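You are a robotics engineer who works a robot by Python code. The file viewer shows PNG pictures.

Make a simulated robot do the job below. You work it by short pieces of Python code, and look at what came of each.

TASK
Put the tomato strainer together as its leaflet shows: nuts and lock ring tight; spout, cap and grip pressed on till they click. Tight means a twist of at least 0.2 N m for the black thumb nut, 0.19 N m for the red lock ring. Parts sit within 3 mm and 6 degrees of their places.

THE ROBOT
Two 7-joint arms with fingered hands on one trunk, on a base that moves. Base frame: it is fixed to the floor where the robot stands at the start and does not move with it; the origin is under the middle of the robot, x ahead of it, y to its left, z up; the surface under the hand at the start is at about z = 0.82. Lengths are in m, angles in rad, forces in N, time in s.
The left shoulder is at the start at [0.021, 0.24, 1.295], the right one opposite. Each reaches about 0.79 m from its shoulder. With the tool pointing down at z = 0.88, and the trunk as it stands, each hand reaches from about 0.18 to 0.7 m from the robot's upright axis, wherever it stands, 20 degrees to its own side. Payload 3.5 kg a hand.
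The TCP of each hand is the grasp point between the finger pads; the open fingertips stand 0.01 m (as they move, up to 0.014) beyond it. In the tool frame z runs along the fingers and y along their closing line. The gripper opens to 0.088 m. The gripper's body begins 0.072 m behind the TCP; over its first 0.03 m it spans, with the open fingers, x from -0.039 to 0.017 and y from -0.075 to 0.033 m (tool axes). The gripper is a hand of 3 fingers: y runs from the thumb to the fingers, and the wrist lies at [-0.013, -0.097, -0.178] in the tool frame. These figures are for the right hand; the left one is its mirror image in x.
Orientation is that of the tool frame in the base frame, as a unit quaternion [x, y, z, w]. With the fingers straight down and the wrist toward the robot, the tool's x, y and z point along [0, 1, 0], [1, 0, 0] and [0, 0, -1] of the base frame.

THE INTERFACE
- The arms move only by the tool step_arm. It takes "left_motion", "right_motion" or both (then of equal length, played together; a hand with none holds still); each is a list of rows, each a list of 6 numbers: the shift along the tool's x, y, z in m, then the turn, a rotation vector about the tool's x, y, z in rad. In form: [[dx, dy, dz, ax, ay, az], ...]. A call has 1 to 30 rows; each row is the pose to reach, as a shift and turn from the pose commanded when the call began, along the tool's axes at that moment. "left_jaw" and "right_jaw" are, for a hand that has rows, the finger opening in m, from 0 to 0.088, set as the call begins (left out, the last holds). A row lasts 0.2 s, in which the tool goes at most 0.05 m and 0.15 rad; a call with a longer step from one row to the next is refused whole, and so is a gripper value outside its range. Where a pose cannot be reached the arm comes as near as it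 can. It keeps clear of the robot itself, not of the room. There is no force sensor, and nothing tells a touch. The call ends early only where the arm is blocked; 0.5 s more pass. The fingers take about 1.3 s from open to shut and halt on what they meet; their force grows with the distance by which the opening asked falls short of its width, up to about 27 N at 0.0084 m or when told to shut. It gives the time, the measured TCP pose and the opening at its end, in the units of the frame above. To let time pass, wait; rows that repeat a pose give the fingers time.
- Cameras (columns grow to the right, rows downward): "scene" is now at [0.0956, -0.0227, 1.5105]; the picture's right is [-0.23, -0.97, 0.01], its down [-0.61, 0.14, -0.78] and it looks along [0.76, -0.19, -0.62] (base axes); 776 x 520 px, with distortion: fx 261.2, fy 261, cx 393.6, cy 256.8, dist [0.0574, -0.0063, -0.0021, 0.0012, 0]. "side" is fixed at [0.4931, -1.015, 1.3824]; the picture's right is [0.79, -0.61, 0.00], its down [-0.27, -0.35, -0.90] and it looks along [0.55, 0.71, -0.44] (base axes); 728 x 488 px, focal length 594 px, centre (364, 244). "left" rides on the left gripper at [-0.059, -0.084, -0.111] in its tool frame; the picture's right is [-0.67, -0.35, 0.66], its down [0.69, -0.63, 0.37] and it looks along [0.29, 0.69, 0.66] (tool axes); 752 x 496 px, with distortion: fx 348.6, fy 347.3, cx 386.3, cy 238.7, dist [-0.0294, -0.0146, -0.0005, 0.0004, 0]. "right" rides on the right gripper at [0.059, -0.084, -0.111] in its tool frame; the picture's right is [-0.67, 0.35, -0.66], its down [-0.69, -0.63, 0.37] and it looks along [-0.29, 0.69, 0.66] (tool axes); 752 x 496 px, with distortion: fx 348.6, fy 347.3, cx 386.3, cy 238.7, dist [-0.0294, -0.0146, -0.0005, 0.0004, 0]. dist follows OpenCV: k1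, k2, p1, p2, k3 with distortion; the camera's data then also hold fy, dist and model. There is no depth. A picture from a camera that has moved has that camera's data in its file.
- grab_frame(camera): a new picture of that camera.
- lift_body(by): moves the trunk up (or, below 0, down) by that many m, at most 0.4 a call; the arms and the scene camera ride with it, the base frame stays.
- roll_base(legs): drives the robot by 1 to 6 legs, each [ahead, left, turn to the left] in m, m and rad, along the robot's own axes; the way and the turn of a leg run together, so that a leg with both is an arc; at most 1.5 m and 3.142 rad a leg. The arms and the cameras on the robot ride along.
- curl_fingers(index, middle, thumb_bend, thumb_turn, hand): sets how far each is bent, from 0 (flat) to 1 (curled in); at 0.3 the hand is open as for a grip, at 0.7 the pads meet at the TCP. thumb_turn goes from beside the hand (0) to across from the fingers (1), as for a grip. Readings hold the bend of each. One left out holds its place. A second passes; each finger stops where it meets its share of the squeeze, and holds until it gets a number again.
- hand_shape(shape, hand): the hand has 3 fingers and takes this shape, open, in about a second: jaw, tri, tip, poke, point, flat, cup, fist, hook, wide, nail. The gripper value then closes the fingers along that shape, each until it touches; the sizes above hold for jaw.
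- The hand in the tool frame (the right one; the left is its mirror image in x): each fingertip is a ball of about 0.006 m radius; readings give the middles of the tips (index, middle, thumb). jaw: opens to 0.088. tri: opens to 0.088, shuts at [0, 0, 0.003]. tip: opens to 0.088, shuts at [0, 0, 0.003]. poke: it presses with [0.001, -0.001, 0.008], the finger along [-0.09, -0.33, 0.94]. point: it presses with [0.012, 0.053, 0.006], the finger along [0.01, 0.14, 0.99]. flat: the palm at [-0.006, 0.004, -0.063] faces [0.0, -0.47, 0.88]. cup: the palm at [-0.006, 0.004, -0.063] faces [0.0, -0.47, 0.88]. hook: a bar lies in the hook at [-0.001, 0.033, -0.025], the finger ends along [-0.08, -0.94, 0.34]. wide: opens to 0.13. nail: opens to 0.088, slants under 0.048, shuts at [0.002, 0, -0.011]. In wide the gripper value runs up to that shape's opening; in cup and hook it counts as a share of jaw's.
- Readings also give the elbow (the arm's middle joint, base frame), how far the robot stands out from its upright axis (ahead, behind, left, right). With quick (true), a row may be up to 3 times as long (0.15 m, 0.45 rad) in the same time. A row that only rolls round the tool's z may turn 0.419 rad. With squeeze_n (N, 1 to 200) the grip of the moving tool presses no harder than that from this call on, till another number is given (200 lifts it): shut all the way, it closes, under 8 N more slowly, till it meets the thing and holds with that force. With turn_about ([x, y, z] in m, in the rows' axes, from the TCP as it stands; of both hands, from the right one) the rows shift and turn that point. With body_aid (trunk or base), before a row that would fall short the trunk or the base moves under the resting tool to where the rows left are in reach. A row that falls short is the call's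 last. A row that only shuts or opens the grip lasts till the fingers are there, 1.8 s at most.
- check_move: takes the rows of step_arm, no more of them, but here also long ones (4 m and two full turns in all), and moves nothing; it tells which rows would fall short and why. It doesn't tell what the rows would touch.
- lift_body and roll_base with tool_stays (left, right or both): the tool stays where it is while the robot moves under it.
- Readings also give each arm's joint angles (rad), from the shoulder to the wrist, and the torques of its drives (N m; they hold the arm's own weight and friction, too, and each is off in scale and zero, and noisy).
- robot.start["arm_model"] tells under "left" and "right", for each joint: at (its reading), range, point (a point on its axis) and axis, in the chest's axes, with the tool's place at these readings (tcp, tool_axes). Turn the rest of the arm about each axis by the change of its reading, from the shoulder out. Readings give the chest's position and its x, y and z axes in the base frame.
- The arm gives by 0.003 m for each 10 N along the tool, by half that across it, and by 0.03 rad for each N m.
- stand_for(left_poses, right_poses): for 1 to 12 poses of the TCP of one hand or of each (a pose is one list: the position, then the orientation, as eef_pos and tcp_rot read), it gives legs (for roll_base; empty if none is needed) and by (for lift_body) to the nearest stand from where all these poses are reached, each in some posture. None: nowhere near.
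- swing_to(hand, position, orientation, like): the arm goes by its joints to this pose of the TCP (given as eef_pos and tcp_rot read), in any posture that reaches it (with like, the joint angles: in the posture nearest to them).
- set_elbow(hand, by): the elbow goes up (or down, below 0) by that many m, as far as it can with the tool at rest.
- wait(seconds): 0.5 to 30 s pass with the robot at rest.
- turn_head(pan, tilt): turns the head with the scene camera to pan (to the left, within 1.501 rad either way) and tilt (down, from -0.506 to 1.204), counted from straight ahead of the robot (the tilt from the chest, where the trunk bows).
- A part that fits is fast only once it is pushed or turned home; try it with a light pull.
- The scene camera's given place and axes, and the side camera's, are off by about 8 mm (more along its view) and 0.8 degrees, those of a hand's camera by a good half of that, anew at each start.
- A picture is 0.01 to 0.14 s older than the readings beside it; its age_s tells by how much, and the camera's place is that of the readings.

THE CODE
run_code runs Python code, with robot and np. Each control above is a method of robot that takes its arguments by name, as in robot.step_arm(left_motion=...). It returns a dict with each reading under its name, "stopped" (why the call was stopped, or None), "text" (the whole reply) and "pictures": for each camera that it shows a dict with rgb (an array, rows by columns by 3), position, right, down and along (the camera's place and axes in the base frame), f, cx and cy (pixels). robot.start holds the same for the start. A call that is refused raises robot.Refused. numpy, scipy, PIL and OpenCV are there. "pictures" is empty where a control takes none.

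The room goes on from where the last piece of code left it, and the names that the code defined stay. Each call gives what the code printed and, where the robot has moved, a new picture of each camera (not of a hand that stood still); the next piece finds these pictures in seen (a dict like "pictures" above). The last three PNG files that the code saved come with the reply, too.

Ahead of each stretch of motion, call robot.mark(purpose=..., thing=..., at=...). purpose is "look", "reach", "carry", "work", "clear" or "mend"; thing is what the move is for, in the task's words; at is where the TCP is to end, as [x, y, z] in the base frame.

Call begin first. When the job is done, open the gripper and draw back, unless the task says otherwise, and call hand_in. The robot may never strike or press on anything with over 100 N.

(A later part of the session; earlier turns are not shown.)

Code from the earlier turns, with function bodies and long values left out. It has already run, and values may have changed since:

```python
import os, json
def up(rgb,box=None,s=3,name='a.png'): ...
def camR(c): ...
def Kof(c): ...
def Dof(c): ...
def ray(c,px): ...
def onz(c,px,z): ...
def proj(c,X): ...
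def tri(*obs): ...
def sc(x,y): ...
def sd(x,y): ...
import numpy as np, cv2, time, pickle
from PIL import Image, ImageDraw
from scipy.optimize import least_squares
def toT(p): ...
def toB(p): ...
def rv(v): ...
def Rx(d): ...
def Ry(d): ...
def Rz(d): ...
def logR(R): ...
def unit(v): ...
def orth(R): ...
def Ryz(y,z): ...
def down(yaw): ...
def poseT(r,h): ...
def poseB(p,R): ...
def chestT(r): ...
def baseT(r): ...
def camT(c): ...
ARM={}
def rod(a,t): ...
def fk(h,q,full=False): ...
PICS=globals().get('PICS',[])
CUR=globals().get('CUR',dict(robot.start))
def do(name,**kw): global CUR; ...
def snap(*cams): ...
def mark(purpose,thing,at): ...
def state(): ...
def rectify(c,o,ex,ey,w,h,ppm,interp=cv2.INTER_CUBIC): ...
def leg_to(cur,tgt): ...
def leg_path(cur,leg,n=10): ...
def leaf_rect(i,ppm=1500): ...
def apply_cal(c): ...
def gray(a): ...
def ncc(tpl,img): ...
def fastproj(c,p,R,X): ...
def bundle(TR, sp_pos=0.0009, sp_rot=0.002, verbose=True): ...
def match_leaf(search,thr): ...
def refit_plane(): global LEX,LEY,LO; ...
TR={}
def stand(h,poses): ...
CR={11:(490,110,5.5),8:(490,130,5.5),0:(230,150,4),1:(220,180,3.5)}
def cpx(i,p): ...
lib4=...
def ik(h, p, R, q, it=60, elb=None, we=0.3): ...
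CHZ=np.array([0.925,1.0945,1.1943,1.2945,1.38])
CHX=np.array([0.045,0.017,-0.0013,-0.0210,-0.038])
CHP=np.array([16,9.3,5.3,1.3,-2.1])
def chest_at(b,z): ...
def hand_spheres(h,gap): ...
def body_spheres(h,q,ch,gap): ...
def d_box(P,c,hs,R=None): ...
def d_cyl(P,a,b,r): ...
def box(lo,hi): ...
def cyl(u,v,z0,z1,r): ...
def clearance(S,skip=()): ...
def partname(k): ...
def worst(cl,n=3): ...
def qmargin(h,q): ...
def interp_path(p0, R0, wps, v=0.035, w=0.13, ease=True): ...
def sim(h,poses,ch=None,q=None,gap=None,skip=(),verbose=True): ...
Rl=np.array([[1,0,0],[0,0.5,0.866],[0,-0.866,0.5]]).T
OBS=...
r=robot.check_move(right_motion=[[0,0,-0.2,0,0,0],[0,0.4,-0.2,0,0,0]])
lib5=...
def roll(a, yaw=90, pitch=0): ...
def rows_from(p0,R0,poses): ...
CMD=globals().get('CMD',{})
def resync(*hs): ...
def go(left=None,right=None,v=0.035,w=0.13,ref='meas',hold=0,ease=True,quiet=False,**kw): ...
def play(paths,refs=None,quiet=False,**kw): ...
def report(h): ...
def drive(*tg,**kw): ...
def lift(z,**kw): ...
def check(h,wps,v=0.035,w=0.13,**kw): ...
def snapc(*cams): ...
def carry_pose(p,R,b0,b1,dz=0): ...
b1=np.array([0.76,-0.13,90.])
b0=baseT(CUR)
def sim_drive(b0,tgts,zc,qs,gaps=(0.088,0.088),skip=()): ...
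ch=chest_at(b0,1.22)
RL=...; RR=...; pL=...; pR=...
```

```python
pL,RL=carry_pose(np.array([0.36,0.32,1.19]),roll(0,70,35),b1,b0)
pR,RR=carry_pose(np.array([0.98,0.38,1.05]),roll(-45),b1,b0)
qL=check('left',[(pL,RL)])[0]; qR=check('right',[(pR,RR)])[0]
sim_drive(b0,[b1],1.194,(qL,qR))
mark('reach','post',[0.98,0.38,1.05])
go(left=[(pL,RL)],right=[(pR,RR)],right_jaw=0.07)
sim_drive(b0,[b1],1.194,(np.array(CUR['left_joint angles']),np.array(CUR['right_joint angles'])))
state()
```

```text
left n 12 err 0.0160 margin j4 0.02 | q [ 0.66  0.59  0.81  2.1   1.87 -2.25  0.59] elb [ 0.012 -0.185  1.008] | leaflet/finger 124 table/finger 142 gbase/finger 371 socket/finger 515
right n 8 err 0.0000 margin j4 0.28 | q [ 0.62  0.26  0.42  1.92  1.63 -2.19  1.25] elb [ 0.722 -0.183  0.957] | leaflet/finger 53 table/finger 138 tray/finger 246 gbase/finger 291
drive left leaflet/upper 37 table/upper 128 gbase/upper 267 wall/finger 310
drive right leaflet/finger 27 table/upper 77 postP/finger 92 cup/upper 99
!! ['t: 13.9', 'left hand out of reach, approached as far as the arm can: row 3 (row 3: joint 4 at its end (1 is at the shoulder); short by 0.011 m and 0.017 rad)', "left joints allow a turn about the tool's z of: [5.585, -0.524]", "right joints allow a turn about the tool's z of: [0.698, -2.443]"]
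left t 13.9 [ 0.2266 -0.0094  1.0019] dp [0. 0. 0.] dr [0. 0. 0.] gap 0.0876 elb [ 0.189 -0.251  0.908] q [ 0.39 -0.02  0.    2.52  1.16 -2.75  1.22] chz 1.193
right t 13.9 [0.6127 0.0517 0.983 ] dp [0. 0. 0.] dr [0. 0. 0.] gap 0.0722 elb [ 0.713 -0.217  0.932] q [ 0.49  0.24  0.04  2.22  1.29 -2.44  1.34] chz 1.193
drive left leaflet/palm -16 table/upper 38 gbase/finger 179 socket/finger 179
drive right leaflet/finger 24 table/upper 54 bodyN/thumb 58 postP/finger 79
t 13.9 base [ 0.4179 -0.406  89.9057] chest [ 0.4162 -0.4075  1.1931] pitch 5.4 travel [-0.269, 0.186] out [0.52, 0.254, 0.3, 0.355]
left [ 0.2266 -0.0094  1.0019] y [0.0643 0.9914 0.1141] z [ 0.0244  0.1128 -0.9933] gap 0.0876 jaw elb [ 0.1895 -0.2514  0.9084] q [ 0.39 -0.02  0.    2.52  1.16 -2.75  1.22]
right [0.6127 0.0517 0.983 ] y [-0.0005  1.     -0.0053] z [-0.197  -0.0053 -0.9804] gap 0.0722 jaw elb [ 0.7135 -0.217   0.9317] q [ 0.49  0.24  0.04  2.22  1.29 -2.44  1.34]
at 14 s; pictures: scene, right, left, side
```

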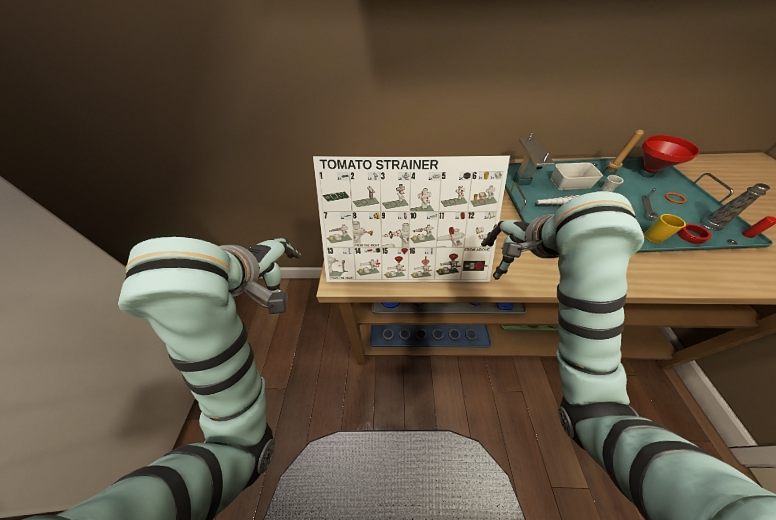

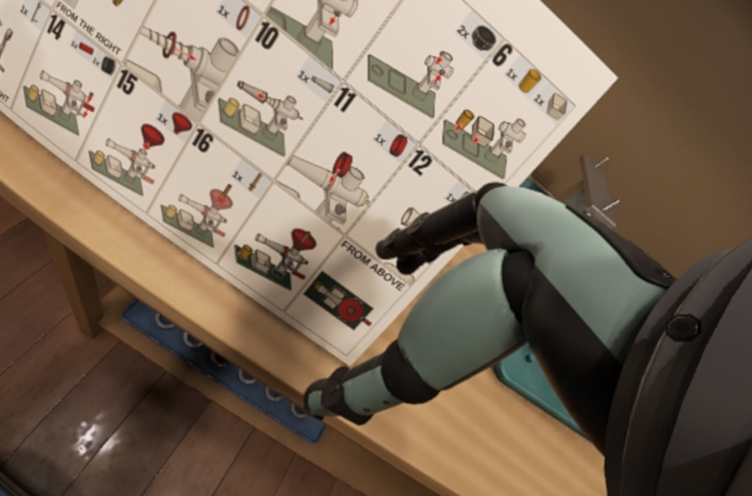

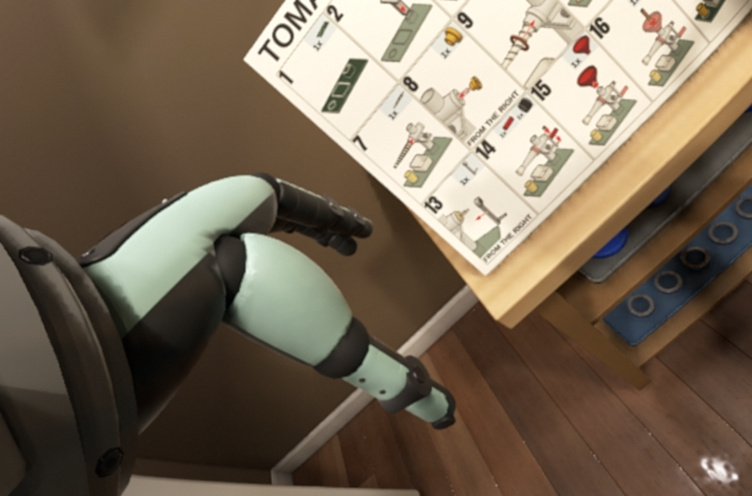

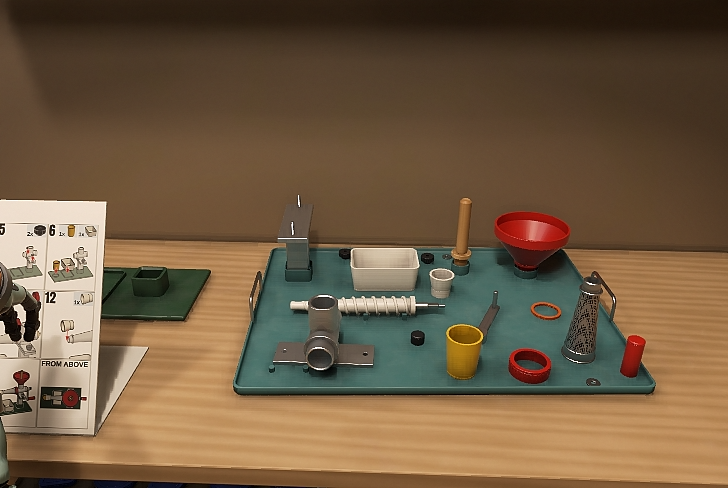

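```python
lib6=r'''
class Unsafe(Exception): pass
def precheck(h,path,ref,skip=(),minclear=0.008,gap=None,verbose=True):
    q,e,W,mm=sim(h,path,gap=gap,skip=skip,verbose=verbose)
    if min(v[0] for v in W.values())<minclear: raise Unsafe(h+' '+worst(W))
    k=int(np.ceil(len(path)/30)); sub=path[::-1][::k][::-1]
    t=robot.check_move(**{h+'_motion':rows_from(*ref,sub)})['text']
    if 'every row is in reach' not in t: raise Unsafe(t)
def go(left=None,right=None,v=0.035,w=0.13,ref='meas',hold=0,ease=True,quiet=False,skip=(),minclear=0.008,dry=False,chk=True,gap=None,**kw):
    W={h:x for h,x in(('left',left),('right',right)) if x is not None}; paths={}; refs={}
    for h,x in W.items():
        rf=ref[h] if isinstance(ref,dict) else ref
        refs[h]=poseT(CUR,h) if rf=='meas' else CMD[h]
        paths[h]=interp_path(*refs[h],x,v,w,ease)
    n=max(len(p) for p in paths.values())
    for h in paths:
        if len(paths[h])<n:
            k=len(paths[h])/n; paths[h]=interp_path(*refs[h],W[h],v*k,w*k,ease)
            while len(paths[h])>n: k*=1.03; paths[h]=interp_path(*refs[h],W[h],v*k,w*k,ease)
        paths[h]+=[paths[h][-1]]*(n+hold-len(paths[h]))
        if chk: precheck(h,paths[h],refs[h],skip,minclear,gap if gap is not None else (kw.get(h+'_jaw') or None),verbose=not quiet)
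    if dry: return paths
    return play(paths,refs,quiet,**kw)
'''
open('lib6.py','w').write(lib6); exec(lib6)
snapc('left','right')
go(left=[(np.array([0.15,0.05,1.06]),roll(0,80,22)),(pL,RL)],right=[(pR,RR)])
sim_drive(b0,[b1],1.194,(np.array(CUR['left_joint angles']),np.array(CUR['right_joint angles'])))
snapc('right')
```

```text
pics [('left', 14), ('right', 15)]
left n 10 err 0.0022 margin j4 0.02 | q [ 0.61  0.64  0.78  2.1   1.85 -2.15  0.57] elb [-0.002 -0.198  1.008] | leaflet/finger 131 table/finger 188 gbase/finger 387 socket/finger 540
right n 10 err 0.0000 margin j4 0.33 | q [ 0.63  0.25  0.42  1.92  1.63 -2.2   1.25] elb [ 0.721 -0.182  0.956] | leaflet/finger 59 table/finger 155 tray/finger 251 gbase/finger 297
left t 17.0 [0.0179 0.0409 1.19  ] dp [-0.7 -3.9  0. ] dr [ 0.  2. -2.] gap 0.0876 elb [-0.015 -0.215  1.011] q [ 0.56  0.7   0.77  2.12  1.86 -2.07  0.56] chz 1.193
right t 17.0 [0.6391 0.1056 1.0503] dp [0.5 1.9 0.3] dr [-1. -5. -2.] gap 0.0701 elb [ 0.721 -0.18   0.957] q [ 0.62  0.26  0.42  1.92  1.64 -2.2   1.26] chz 1.193
drive left leaflet/upper 63 table/upper 131 gbase/upper 296 wall/finger 317
drive right leaflet/finger 29 table/upper 78 postP/finger 96 cup/upper 98
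pics [('right', 16)]
at 17 s; pictures: scene, right, left, side
```

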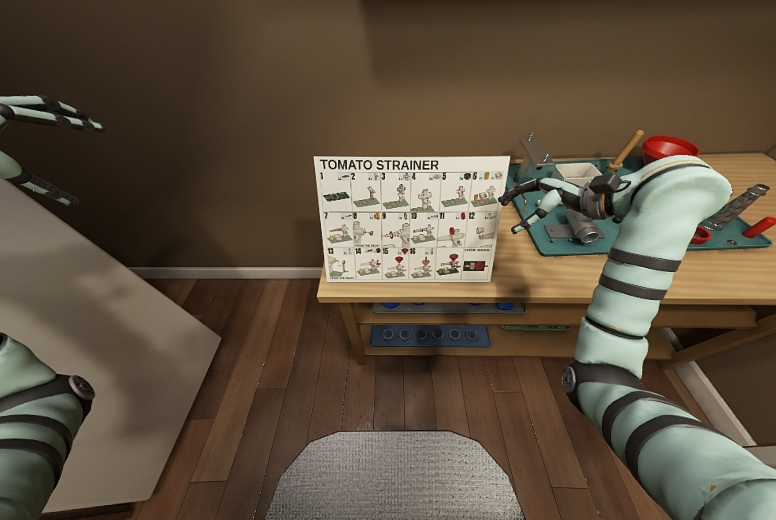

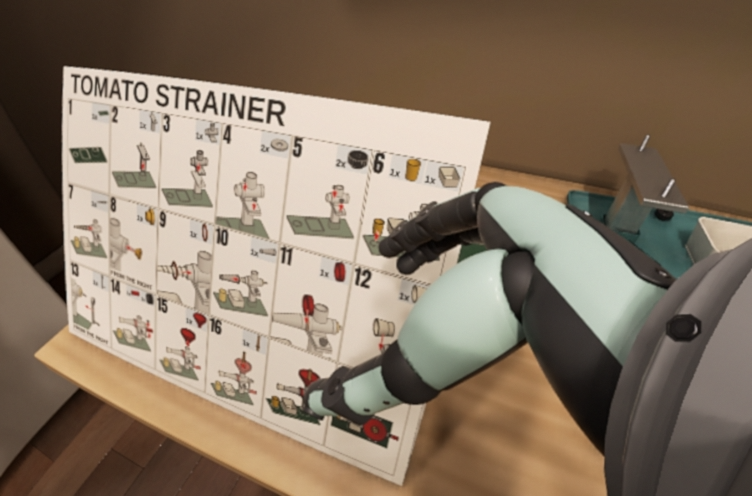

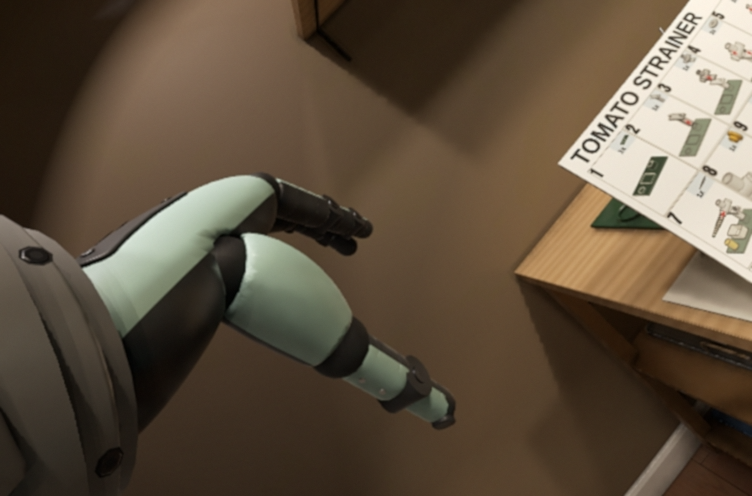

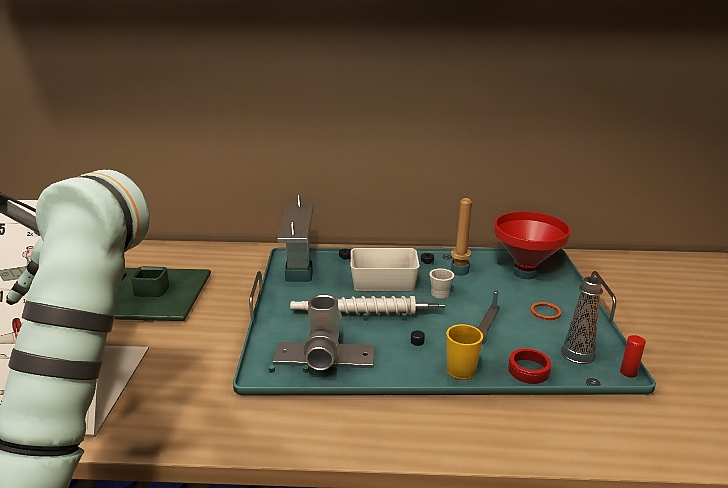

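```python
snapc('left','scene')
sim_drive(baseT(CUR),[[0.58,-0.34,90],b1],1.194,(np.array(CUR['left_joint angles']),np.array(CUR['right_joint angles'])))
drive([0.58,-0.34,90],b1); state()
snapc('scene','left','right')
print(stand('right',[([1.0,0.60,0.84],down(90))]),stand('right',[([1.0,0.64,0.84],down(90))]),stand('right',[([1.0,0.66,0.84],down(90))]))
```

```text
pics [('left', 17), ('scene', 18)]
drive left leaflet/upper 63 table/upper 131 gbase/upper 296 wall/finger 317
drive right leaflet/finger 43 table/upper 78 cup/upper 98 postP/finger 102
base [ 0.7599 -0.1335 89.6765]
t 19.9 base [ 0.7599 -0.1335 89.6765] chest [ 0.7594 -0.1251  1.1942] pitch 5.7 travel [-0.269, 0.185] out [0.576, 0.251, 0.531, 0.419]
left [0.3646 0.3197 1.1889] y [0.2907 0.7672 0.5718] z [ 0.1989  0.5361 -0.8204] gap 0.0876 jaw elb [0.323  0.06   1.0092] q [ 0.55  0.7   0.78  2.12  1.87 -2.07  0.56]
right [0.9854 0.3809 1.0484] y [0.0074 1.     0.0005] z [-0.7065  0.0056 -0.7077] gap 0.0701 jaw elb [1.0663 0.0888 0.9567] q [ 0.62  0.26  0.42  1.94  1.64 -2.2   1.27]
pics [('scene', 19), ('left', 20), ('right', 21)]
(array([ 0.76 , -0.133, 89.677]), -0.2) (array([  0.984,  -0.21 , 149.665]), -0.2) (array([  0.985,  -0.135, 179.688]), -0.1)
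at 20 s; pictures: scene, right, left, side
```

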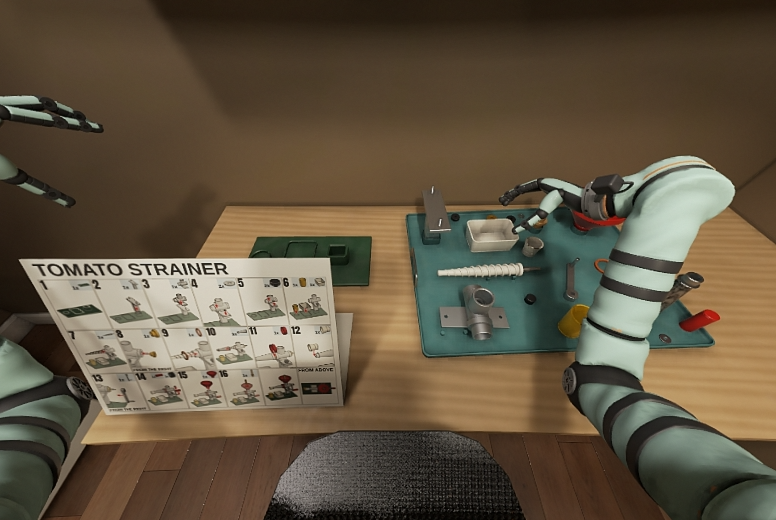

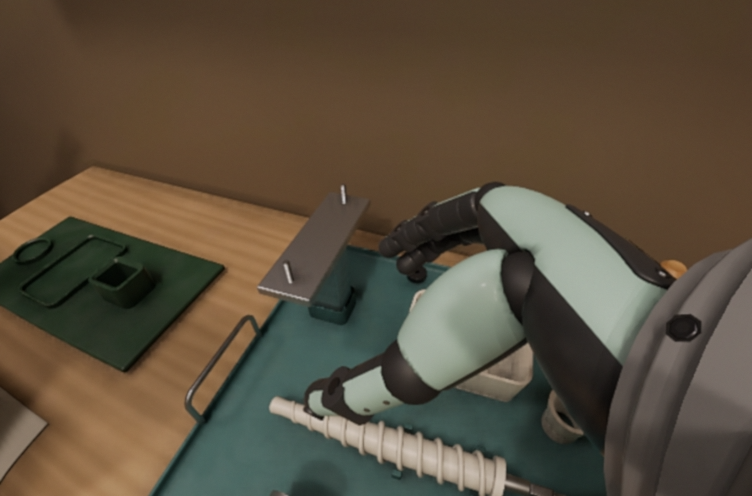

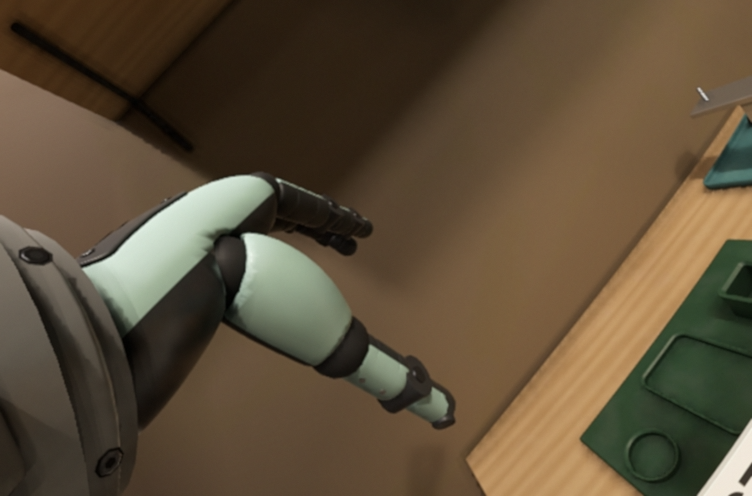

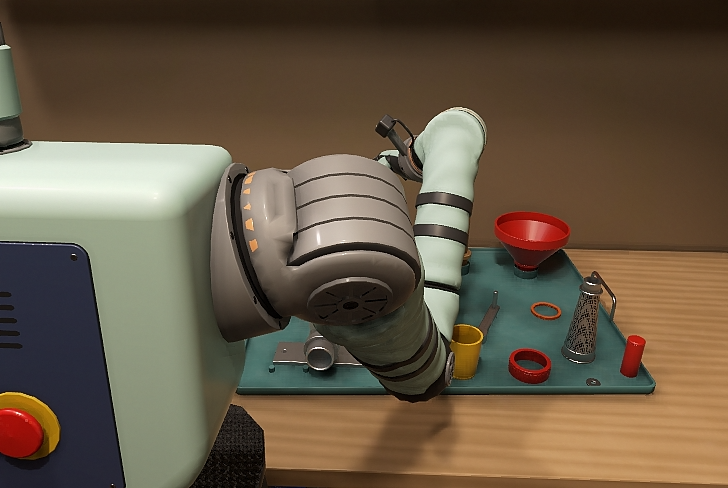

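```python
ids=[0,1,3,4,5,7,8,9,10,11,12,13,14,15,16,17,18,19]
refit_plane()
def rematch():
    for k in [k for k in TR if k[0]=='L']: del TR[k]
    match_leaf(10,0.85)
    for k,v in TR.items():
        if k[0]=='L': v['obs']={i:(o[0],0.2) for i,o in v['obs'].items()}
rematch(); bundle(TR,0.0005,0.001,verbose=2); refit_plane()
s_,=snapc('side'); print('belly',tri((PICS[19],(484,447)),(s_,(263,430))))
lib7=r'''
def crop(i,box,s,draw=(),grid=False,gamma=1.0):
    c=PICS[i] if isinstance(i,(int,np.integer)) else i
    a=c['rgb'] if gamma==1 else (255*(c['rgb']/255.)**gamma).astype(np.uint8)
    box=[int(round(b)) for b in box]
    im=Image.fromarray(a).crop(box); im=im.resize((int(im.width*s),int(im.height*s)),Image.BICUBIC); D=ImageDraw.Draw(im)
    CR[c['id']]=(box[0],box[1],s)
    cols=['cyan','lime','magenta','yellow','red','white']
    for k,X in enumerate(draw):
        X=np.atleast_2d(X); p=(proj(c,X)-box[:2]+0.5)*s-0.5
        for x,y in p:
            rr=1.0 if len(X)>6 else 2.5
            D.ellipse([x-rr,y-rr,x+rr,y+rr],fill=cols[k%6])
    D.text((3,3),'%d %s'%(c['id'],c['cam']),fill='white')
    return im
def look(i,X,size,px=700,draw=(),gamma=1.0):
    # crop round a 3D point; size in m
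    c=PICS[i] if isinstance(i,(int,np.integer)) else i
    u=proj(c,X); d=(np.array(X)-c['position'])@c['along']; hw=max(8,int(size/2/d*c['f']))
    x,y=int(round(u[0])),int(round(u[1]))
    return crop(c,(x-hw,y-hw,x+hw,y+hw),px/(2*hw),draw,gamma=gamma)
def sheet(ims,name='a.png',cols=None):
    cols=cols or len(ims); w=max(i.width for i in ims); h=max(i.height for i in ims); rows=-(-len(ims)//cols)
    S=Image.new('RGB',(w*cols,h*rows))
    for k,i in enumerate(ims): S.paste(i,((k%cols)*w,(k//cols)*h))
    S.save(name); print('sheet',name,'cell',w,h)
def perp(a):
    a=unit(a); u=unit(np.cross(a,[0,0,1.]) if abs(a[2])<0.9 else np.cross([0,1.,0],a)); return u,np.cross(a,u)
def circle(c,a,r,n=48,t0=0,t1=360):
    u,v=perp(a); t=np.radians(np.linspace(t0,t1,n,endpoint=False)); return np.array(c)+r*(np.cos(t)[:,None]*u+np.sin(t)[:,None]*v)
def line(a,b,n=15,m=0.0): t=np.linspace(m,1-m,n)[:,None]; return np.array(a)*(1-t)+np.array(b)*t
def rect(c,R,hx,hy,n=12):
    k=[np.array(c)+R@[sx*hx,sy*hy,0] for sx,sy in((-1,-1),(1,-1),(1,1),(-1,1))]
    return np.vstack([line(k[i],k[(i+1)%4],n) for i in range(4)])
def tric(obs): return tri(*[(PICS[i],cpx(i,p)) for i,p in obs.items()])
def addtrack(n,obs,sg=0.4):
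    t=TR.setdefault('m_'+n,dict(obs={}))
    for i,p in obs.items(): t['obs'][i]=(cpx(i,p),sg)
    t['X']=tri(*[(PICS[i],v[0]) for i,v in t['obs'].items()])[0]
def showtracks(*ns):
    for n in ns:
        t=TR['m_'+n]; print(n,t['X'],np.round(t['sd']*1e3,1),{i:round(float(np.linalg.norm(proj(PICS[i],t['X'])-o[0])),1) for i,o in t['obs'].items()})
'''
open('lib7.py','w').write(lib7); exec(lib7)
sheet([look(i,[0.872,0.518,0.92],0.2,600,gamma=0.7) for i in(21,16,19)],'a.png')
sheet([look(i,[0.617,0.452,0.85],0.1,400,gamma=0.5) for i in(21,2,19,1)],'b.png')
```

```text
plane [0.432 0.175 0.958] [-0.0024 -0.866   0.5001] rms 0.00015692941637699754
scene [-2.1 -6.2 -1.5 -0.9  4.9 -1.7] +- [0.4 0.6 0.7 0.6 0.7 0.7]
side [ 4.1 -0.6  3.3 -4.1 -3.2 -7. ] +- [3.6 2.4 1.6 2.6 3.8 1.1]
left [ 2.5 -0.5 -9.2 -0.6  3.9  2. ] +- [0.6 0.6 0.5 1.2 0.9 0.8]
right [ 2.5 -4.7 -6.1  7.4  5.8 -8.2] +- [0.5 0.5 0.5 0.7 0.8 0.7]
0 scene 109 med 0.08 max 0.4 [-0.1 -0.1  0.2  0.3  0.8  0.4]
1 side 23 med 0.16 max 0.9 [ 0. -0.  0. -0. -0. -0.]
3 right 75 med 0.08 max 1.2 [-0.9 -0.4 -0.3 -0.   0.5  0.6]
4 scene 89 med 0.06 max 0.4 [ 0.4 -0.6  0.1  0.2  0.5 -0.8]
5 scene 46 med 0.07 max 0.2 [ 0.1  0.   0.1 -0.2 -0.4  0. ]
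7 right 38 med 0.06 max 0.6 [ 0.1 -0.2  0.1 -0.4 -0.2 -1.1]
8 scene 138 med 0.06 max 0.6 [-0.3  0.  -0.3  0.1  0.1 -0.4]
9 left 71 med 0.06 max 0.4 [ 0.3 -0.2 -0.1 -0.2  0.   1.2]
10 right 66 med 0.04 max 0.5 [ 0.5  0.3 -0.4  0.4  0.2 -1.3]
11 scene 132 med 0.07 max 0.5 [ 0.3 -0.1  0.9 -0.4  0.   0.2]
12 left 37 med 0.06 max 0.9 [-0.3 -1.   0.3  0.7 -0.3 -0.2]
13 right 39 med 0.09 max 0.9 [ 0.3 -0.5  0.5  0.4  0.1 -0.1]
14 left 51 med 0.07 max 0.6 [-0.2  0.4 -0.1 -0.  -0.4 -1.1]
15 right 54 med 0.07 max 0.6 [ 0.4  0.9  0.  -0.5  0.1  0.5]
16 right 113 med 0.07 max 0.6 [-0.4 -0.2  0.   0.3 -0.6  1.1]
17 left 36 med 0.07 max 0.9 [ 0.3  0.8 -0.2 -0.4  0.7  0.1]
18 scene 117 med 0.07 max 0.3 [ 0.   0.  -0.4 -0.3  0.2  0.1]
19 scene 117 med 0.07 max 0.4 [-0.4  0.8 -0.5  0.3 -1.3  0.4]
plane [0.4306 0.1742 0.9589] [-0.0004 -0.866   0.5001] rms 8.669702179642038e-05
pics [('side', 22)]
belly (array([0.8982, 0.0331, 0.901 ]), [array([ 2.1, -1.6]), array([-3.1,  1.7])])
sheet a.png cell 600 600
sheet b.png cell 400 400
at 20 s; pictures: a.png, b.png
```

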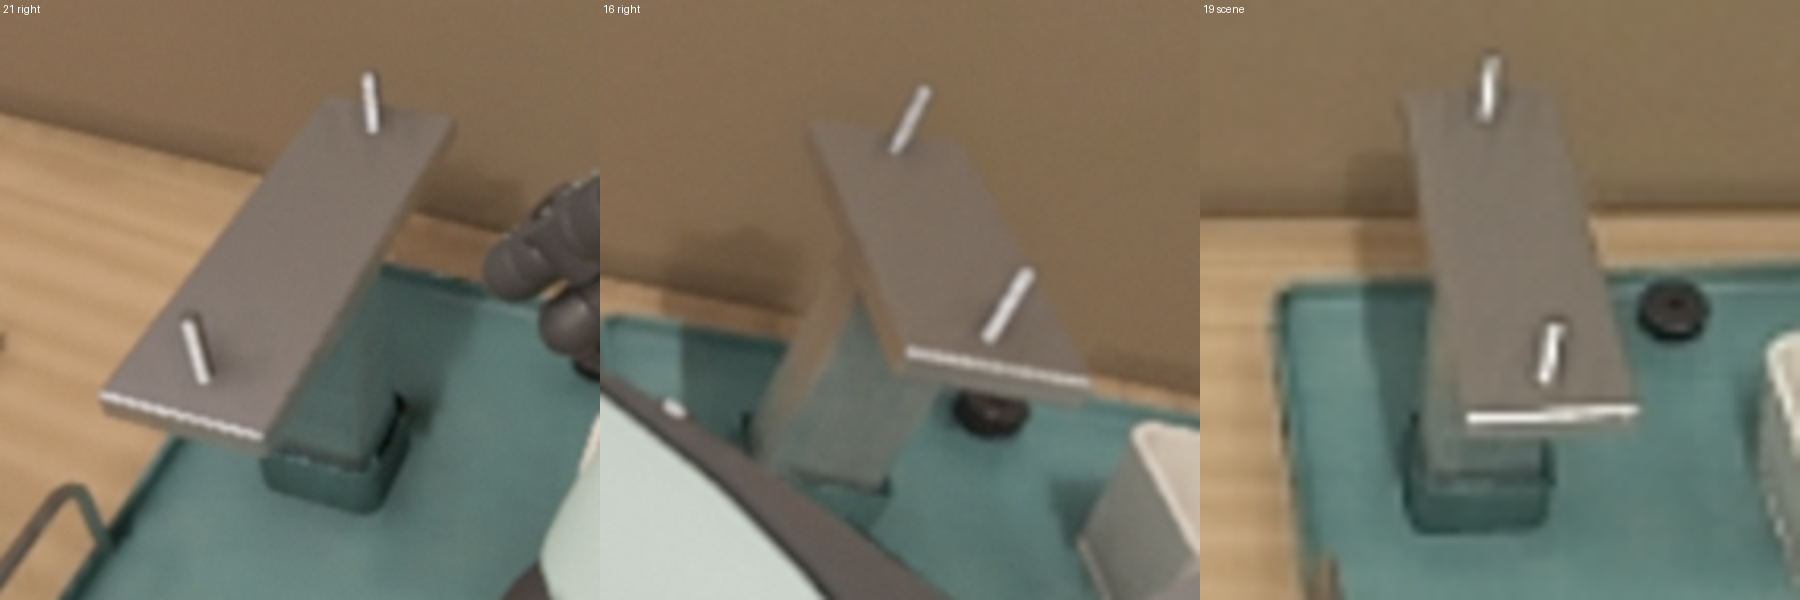

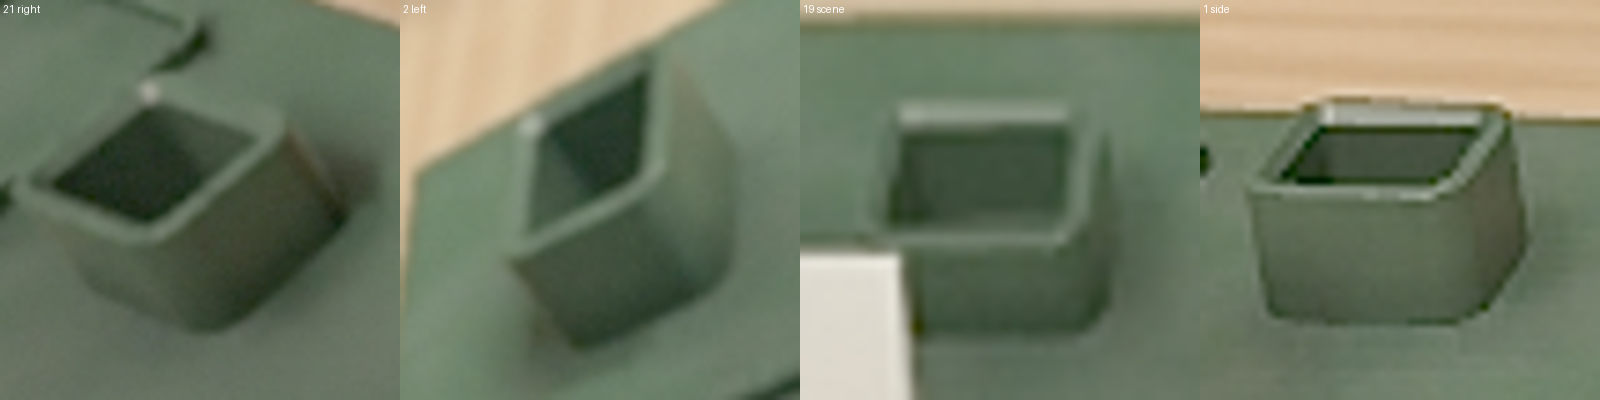

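```python
lib8=r'''
SH=globals().get('SH',{})
_crop=crop
def crop(i,box,s,draw=(),grid=False,gamma=1.0):
    im=_crop(i,box,s,draw,grid,gamma); cid=i if isinstance(i,(int,np.integer)) else i['id']; im.meta=(cid,)+CR[cid]; return im
def sheet(ims,name='a.png',cols=None):
    cols=cols or len(ims); w=max(i.width for i in ims); h=max(i.height for i in ims); rows=-(-len(ims)//cols)
    S=Image.new('RGB',(w*cols,h*rows))
    for k,i in enumerate(ims): S.paste(i,((k%cols)*w,(k//cols)*h))
    S.save(name); SH[name[0]]=(w,h,cols,[getattr(i,'meta',None) for i in ims])
def sp_(n,x,y):
    w,h,cols,M=SH[n]; cid,x0,y0,s=M[int(x//w)+cols*int(y//h)]
    return cid,np.array([x0+(x%w+.5)/s-.5,y0+(y%h+.5)/s-.5])
def O(n,*pts): return [sp_(n,*p) for p in pts]
def tris(n,*pts):
    X,e=tri(*[(PICS[i],p) for i,p in O(n,*pts)]); return X,[round(float(np.linalg.norm(a)),1) for a in e]
def onzs(n,p,z): i,u=sp_(n,*p); return onz(PICS[i],u,z)
def onplane(n,p,o,nv):
    i,u=sp_(n,*p); d=ray(PICS[i],u); c=PICS[i]['position']; return c+d*((np.array(o)-c)@np.array(nv))/(d@np.array(nv))
def track(name,n,*pts,sg=0.4):
    t=TR.setdefault('m_'+name,dict(obs={}))
    for i,p in O(n,*pts): t['obs'][i]=(p,sg)
    t['X']=tri(*[(PICS[i],v[0]) for i,v in t['obs'].items()])[0]
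def fitpts(model,x0,obs,prior=None,verbose=True):
    # model(x)-> dict name-> polyline or point (3D); obs: list of (name,(pic,px)); distance of each click to the projected curve
    def res(x):
        M=model(x); r=[]
        for n,(i,u) in obs:
            X=M[n](PICS[i]) if callable(M[n]) else M[n]
            X=np.atleast_2d(X); p=proj(PICS[i],X)
            if len(X)==1: r+=list(p[0]-u); continue
            a=p[:-1];d=p[1:]-a;t=np.clip(((u-a)*d).sum(1)/((d*d).sum(1)+1e-12),0,1); e=u-a-t[:,None]*d; k=np.argmin((e*e).sum(1))
            r.append(np.sign(d[k,0]*e[k,1]-d[k,1]*e[k,0])*np.linalg.norm(e[k]))
        r=np.array(r)/0.4
        return r if prior is None else np.r_[r,(x-np.array(x0))/np.array(prior)]
    s=least_squares(res,np.array(x0,float),x_scale=1e-3,diff_step=None,loss='soft_l1',f_scale=2)
    sd=np.sqrt(np.diag(np.linalg.pinv(s.jac.T@s.jac)))
    if verbose: print('fit',s.x,'sd',np.round(sd*1e3,2),'res',np.round(res(s.x)[:len(res(s.x))-(0 if prior is None else len(x0))]*0.4,1))
    return s.x
'''
open('lib8.py','w').write(lib8); exec(lib8)
Xp=np.array([0.872,0.518,0.92]); Xs=np.array([0.617,0.452,0.85])
for cn in PICS: pass
sheet([look(i,Xp,0.2,600,gamma=0.7) for i in(21,16,19)],'a.png')
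sheet([look(i,Xs,0.1,400,gamma=0.5) for i in(21,2,19,1)],'b.png')
track('studF','a',(368,74),(925,88),(1494,57)); track('studN','a',(188,318),(1028,269),(1556,323))
track('studFb','a',(374,132),(895,152),(1487,120)); track('studNb','a',(206,381),(988,340),(1546,382))
track('plNL','a',(102,395),(905,350),(1467,415)); track('plNR','a',(264,437),(1092,383),(1640,408))
track('plFR','a',(455,119),(960,141),(1555,93)); track('plFL','a',(330,99),(810,120),(1405,97))
track('sNL','b',(46,188),(524,242),(884,224),(1279,184)); track('sNR','b',(152,226),(646,172),(1062,224),(1442,187))
track('sFR','b',(260,138),(654,60),(1070,128),(1487,128)); track('sFL','b',(149,102),(538,134),(900,127),(1325,126))
bundle(TR,0.0005,0.001)
showtracks('studF','studN','studFb','studNb','plNL','plNR','plFR','plFL','sNL','sNR','sFR','sFL')
os.remove('a.png');os.remove('b.png')
```

```text
scene [-2.  -6.4 -1.9 -0.9  4.8 -1.9] +- [0.4 0.6 0.7 0.6 0.7 0.7]
side [ 7.8  1.7  2.9 -1.1 -6.6 -6.1] +- [2.5 1.7 1.2 1.8 2.4 1. ]
left [ 2.4 -0.6 -9.4 -0.7  3.8  1.8] +- [0.6 0.5 0.5 1.2 0.9 0.7]
right [ 2.6 -4.7 -6.2  7.2  5.7 -8.6] +- [0.5 0.5 0.5 0.7 0.7 0.7]
studF [0.8692 0.5829 0.9685] [0.6 1.1 0.8] {11: 0.4, 8: 0.3, 0: 0.2, 1: 0.8, 21: 0.1, 16: 0.1, 19: 0.2}
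studN [0.8753 0.459  0.9683] [0.6 0.8 0.7] {11: 0.4, 8: 0.4, 0: 0.7, 1: 0.2, 21: 0.1, 16: 0.1, 19: 0.5}
studFb [0.8698 0.5822 0.9442] [0.6 1.2 0.9] {21: 0.1, 16: 0.1, 19: 0.2}
studNb [0.876  0.4586 0.9439] [0.6 0.8 0.8] {21: 0.1, 16: 0.2, 19: 0.3}
plNL [0.851  0.4445 0.9433] [0.6 0.8 0.8] {21: 0.1, 16: 0.0, 19: 0.3}
plNR [0.9014 0.4464 0.9442] [0.6 0.8 0.8] {21: 0.1, 16: 0.3, 19: 0.1}
plFR [0.8944 0.5991 0.9449] [0.7 1.3 0.9] {21: 0.1, 16: 0.3, 19: 1.1}
plFL [0.8439 0.598  0.9429] [0.7 1.3 1. ] {21: 0.2, 16: 0.8, 19: 0.5}
sNL [0.5961 0.4322 0.8665] [1.  1.  1.1] {21: 0.3, 2: 22.5, 19: 0.4, 1: 0.3}
sNR [0.6358 0.4318 0.868 ] [0.9 1.  1.1] {21: 0.4, 2: 19.8, 19: 0.4, 1: 0.3}
sFR [0.6351 0.4633 0.8667] [1.  1.1 1.2] {21: 0.4, 2: 22.8, 19: 0.4, 1: 0.3}
sFL [0.5952 0.463  0.8662] [1.  1.1 1.1] {21: 0.1, 2: 18.2, 19: 0.2, 1: 0.2}
at 20 s; pictures: none, as the robot has not moved
```

```python
track('sFL','b',(524,242)); track('sNL','b',(646,172)); track('sNR','b',(654,60)); track('sFR','b',(538,134))
bundle(TR,0.0005,0.001)
showtracks('studFb','studNb','sNL','sNR','sFR','sFL')
g=lambda n:TR['m_'+n]['X']
PC=(g('studFb')+g('studNb'))/2; d=g('studFb')-g('studNb'); pyaw=np.degrees(np.arctan2(d[1],d[0])); print(PC,pyaw,np.linalg.norm(d))
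SC=np.mean([g(n) for n in('sNL','sNR','sFR','sFL')],0); print(SC)
Rg=roll(-65,pyaw); pg=np.array([PC[0],PC[1],0.895])+Rg[:,2]*0.006
ch=chestT(CUR); q=np.array(CUR['right_joint angles']); p0,R0=poseT(CUR,'right')
for dz in(0,0.05,0.1):
    e=ch[1].T@(toT(CUR['right_elbow'])+[0.1*(dz>0),0,dz]-ch[0]); q1,_=ik('right',ch[1].T@(p0-ch[0]),ch[1].T@R0,q,elb=e)
    print(dz,ch[0]+ch[1]@fk('right',q1,True)[2][3])
    q2=sim('right',interp_path(p0,R0,[(pg-Rg[:,2]*0.07,Rg),(pg,Rg)]),q=q1,gap=0.06,skip=('postS','postP'))[0]
    q2=sim('right',interp_path(pg,Rg,[(pg+[0,0,0.08],Rg),([0.617,0.448,0.975],roll(-65)),([0.617,0.448,0.9],roll(-65))]),q=q2,gap=0.03,skip=('postS','postP'))[0]
```

```text
scene [-2.  -6.4 -2.  -0.9  4.7 -1.9] +- [0.4 0.6 0.7 0.6 0.6 0.7]
side [ 7.8  1.2  2.9 -1.6 -6.7 -6.2] +- [2.5 1.6 1.2 1.7 2.4 0.9]
left [ 2.3 -0.6 -9.4 -0.6  3.6  1.7] +- [0.6 0.5 0.5 1.2 0.9 0.7]
right [ 2.6 -4.8 -6.2  7.3  5.6 -8.6] +- [0.4 0.5 0.5 0.7 0.7 0.7]
studFb [0.8697 0.5823 0.9442] [0.6 1.2 0.9] {21: 0.1, 16: 0.1, 19: 0.2}
studNb [0.8759 0.4586 0.9439] [0.6 0.8 0.8] {21: 0.1, 16: 0.2, 19: 0.3}
sNL [0.597  0.4314 0.8671] [0.7 0.7 0.9] {21: 0.4, 2: 0.3, 19: 0.7, 1: 0.3}
sNR [0.6355 0.4317 0.8675] [0.7 0.7 0.9] {21: 0.6, 2: 0.5, 19: 0.4, 1: 0.2}
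sFR [0.6339 0.4642 0.8656] [0.7 0.8 0.9] {21: 0.5, 2: 0.2, 19: 0.5, 1: 0.6}
sFL [0.5949 0.4633 0.8662] [0.7 0.7 0.9] {21: 0.2, 2: 0.6, 19: 0.2, 1: 0.3}
[0.8728 0.5205 0.944 ] 92.84971994173081 0.12380397056311032
[0.6153 0.4476 0.8666]
0 [1.0684 0.0948 0.9543]
right n 9 err 0.0000 margin j2 0.42 | q [ 0.89  0.02  0.63  0.83  1.27 -1.38  0.22] elb [0.982 0.153 0.995] | bodyN/fore 25 dish/palm 26 auger/wrist 48 tray/finger 53
right n 13 err 0.0000 margin j2 0.02 | q [ 0.69 -0.37  0.09  1.1   0.82 -0.85  0.52] elb [0.871 0.078 0.966] | socket/finger 24 bodyN/fore 29 handleL/wrist 35 dish/palm 43
0.05 [1.171  0.0629 0.9879]
right n 9 err 0.0000 margin j2 0.58 | q [ 0.83  0.18  0.19  0.83  1.57 -1.18  0.26] elb [1.024 0.147 0.99 ] | dish/palm 26 bodyN/fore 38 auger/wrist 48 tray/finger 53
right n 13 err 0.0000 margin j2 0.19 | q [ 0.7  -0.19 -0.2   1.1   0.89 -0.71  0.72] elb [0.912 0.094 0.959] | socket/finger 24 bodyN/fore 32 handleL/wrist 35 dish/palm 43
0.1 [1.1997 0.0551 1.0099]
right n 9 err 0.0000 margin j2 0.64 | q [ 0.82  0.24  0.05  0.83  1.68 -1.11  0.25] elb [1.037 0.147 0.992] | dish/palm 26 bodyN/fore 44 auger/wrist 48 tray/finger 53
right n 13 err 0.0000 margin j2 0.29 | q [ 0.73 -0.1  -0.35  1.1   0.92 -0.63  0.83] elb [0.933 0.106 0.961] | socket/finger 24 bodyN/fore 33 handleL/wrist 35 dish/palm 43
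at 20 s; pictures: none, as the robot has not moved
```

```python
pg=np.array([PC[0],PC[1],0.897])
mark('reach','post',pg)
r=do('set_elbow',hand='right',by=0.05); resync('right'); report('right')
go(right=[(pg-Rg[:,2]*0.06,Rg)],right_jaw=0.06,skip=('postS',))
c,=snapc('right')
def postmodel(c0,R,zb=-0.12):
    k=[rect(c0,R,0.025,0.076),rect(c0+R@[0,0,-0.05],R,0.019,0.015),rect(c0+R@[0,0,zb],R,0.019,0.015)]
    k+=[np.vstack([line(c0+R@[sx*0.019,sy*0.015,-0.006],c0+R@[sx*0.019,sy*0.015,zb]) for sx in(-1,1) for sy in(-1,1)])]
    return k
sheet([crop(c,(0,0,752,496),2,postmodel(PC,Rz(pyaw-90)),gamma=0.7)])
```

```text
right t 21.1 [0.9841 0.3794 1.0524] dp [0. 0. 0.] dr [0. 0. 0.] gap 0.0701 elb [1.19  0.052 1.007] q [ 0.51  0.75  0.05  1.92  1.66 -1.55  1.21] chz 1.194
right n 7 err 0.0000 margin j4 0.66 | q [ 0.86  0.33  0.14  0.78  1.75 -1.25  0.28] elb [1.063 0.151 1.012] | postP/finger 20 dish/finger 48 spout/wrist 70 cup/fore 72
right t 23.0 [0.9256 0.5234 0.9197] dp [-1.5  0.2 -2.7] dr [-1.  1.  8.] gap 0.0609 elb [1.061 0.151 1.015] q [ 0.86  0.34  0.13  0.78  1.76 -1.26  0.28] chz 1.195
pics [('right', 23)]
at 23 s; pictures: scene, right, left, side, a.png
```

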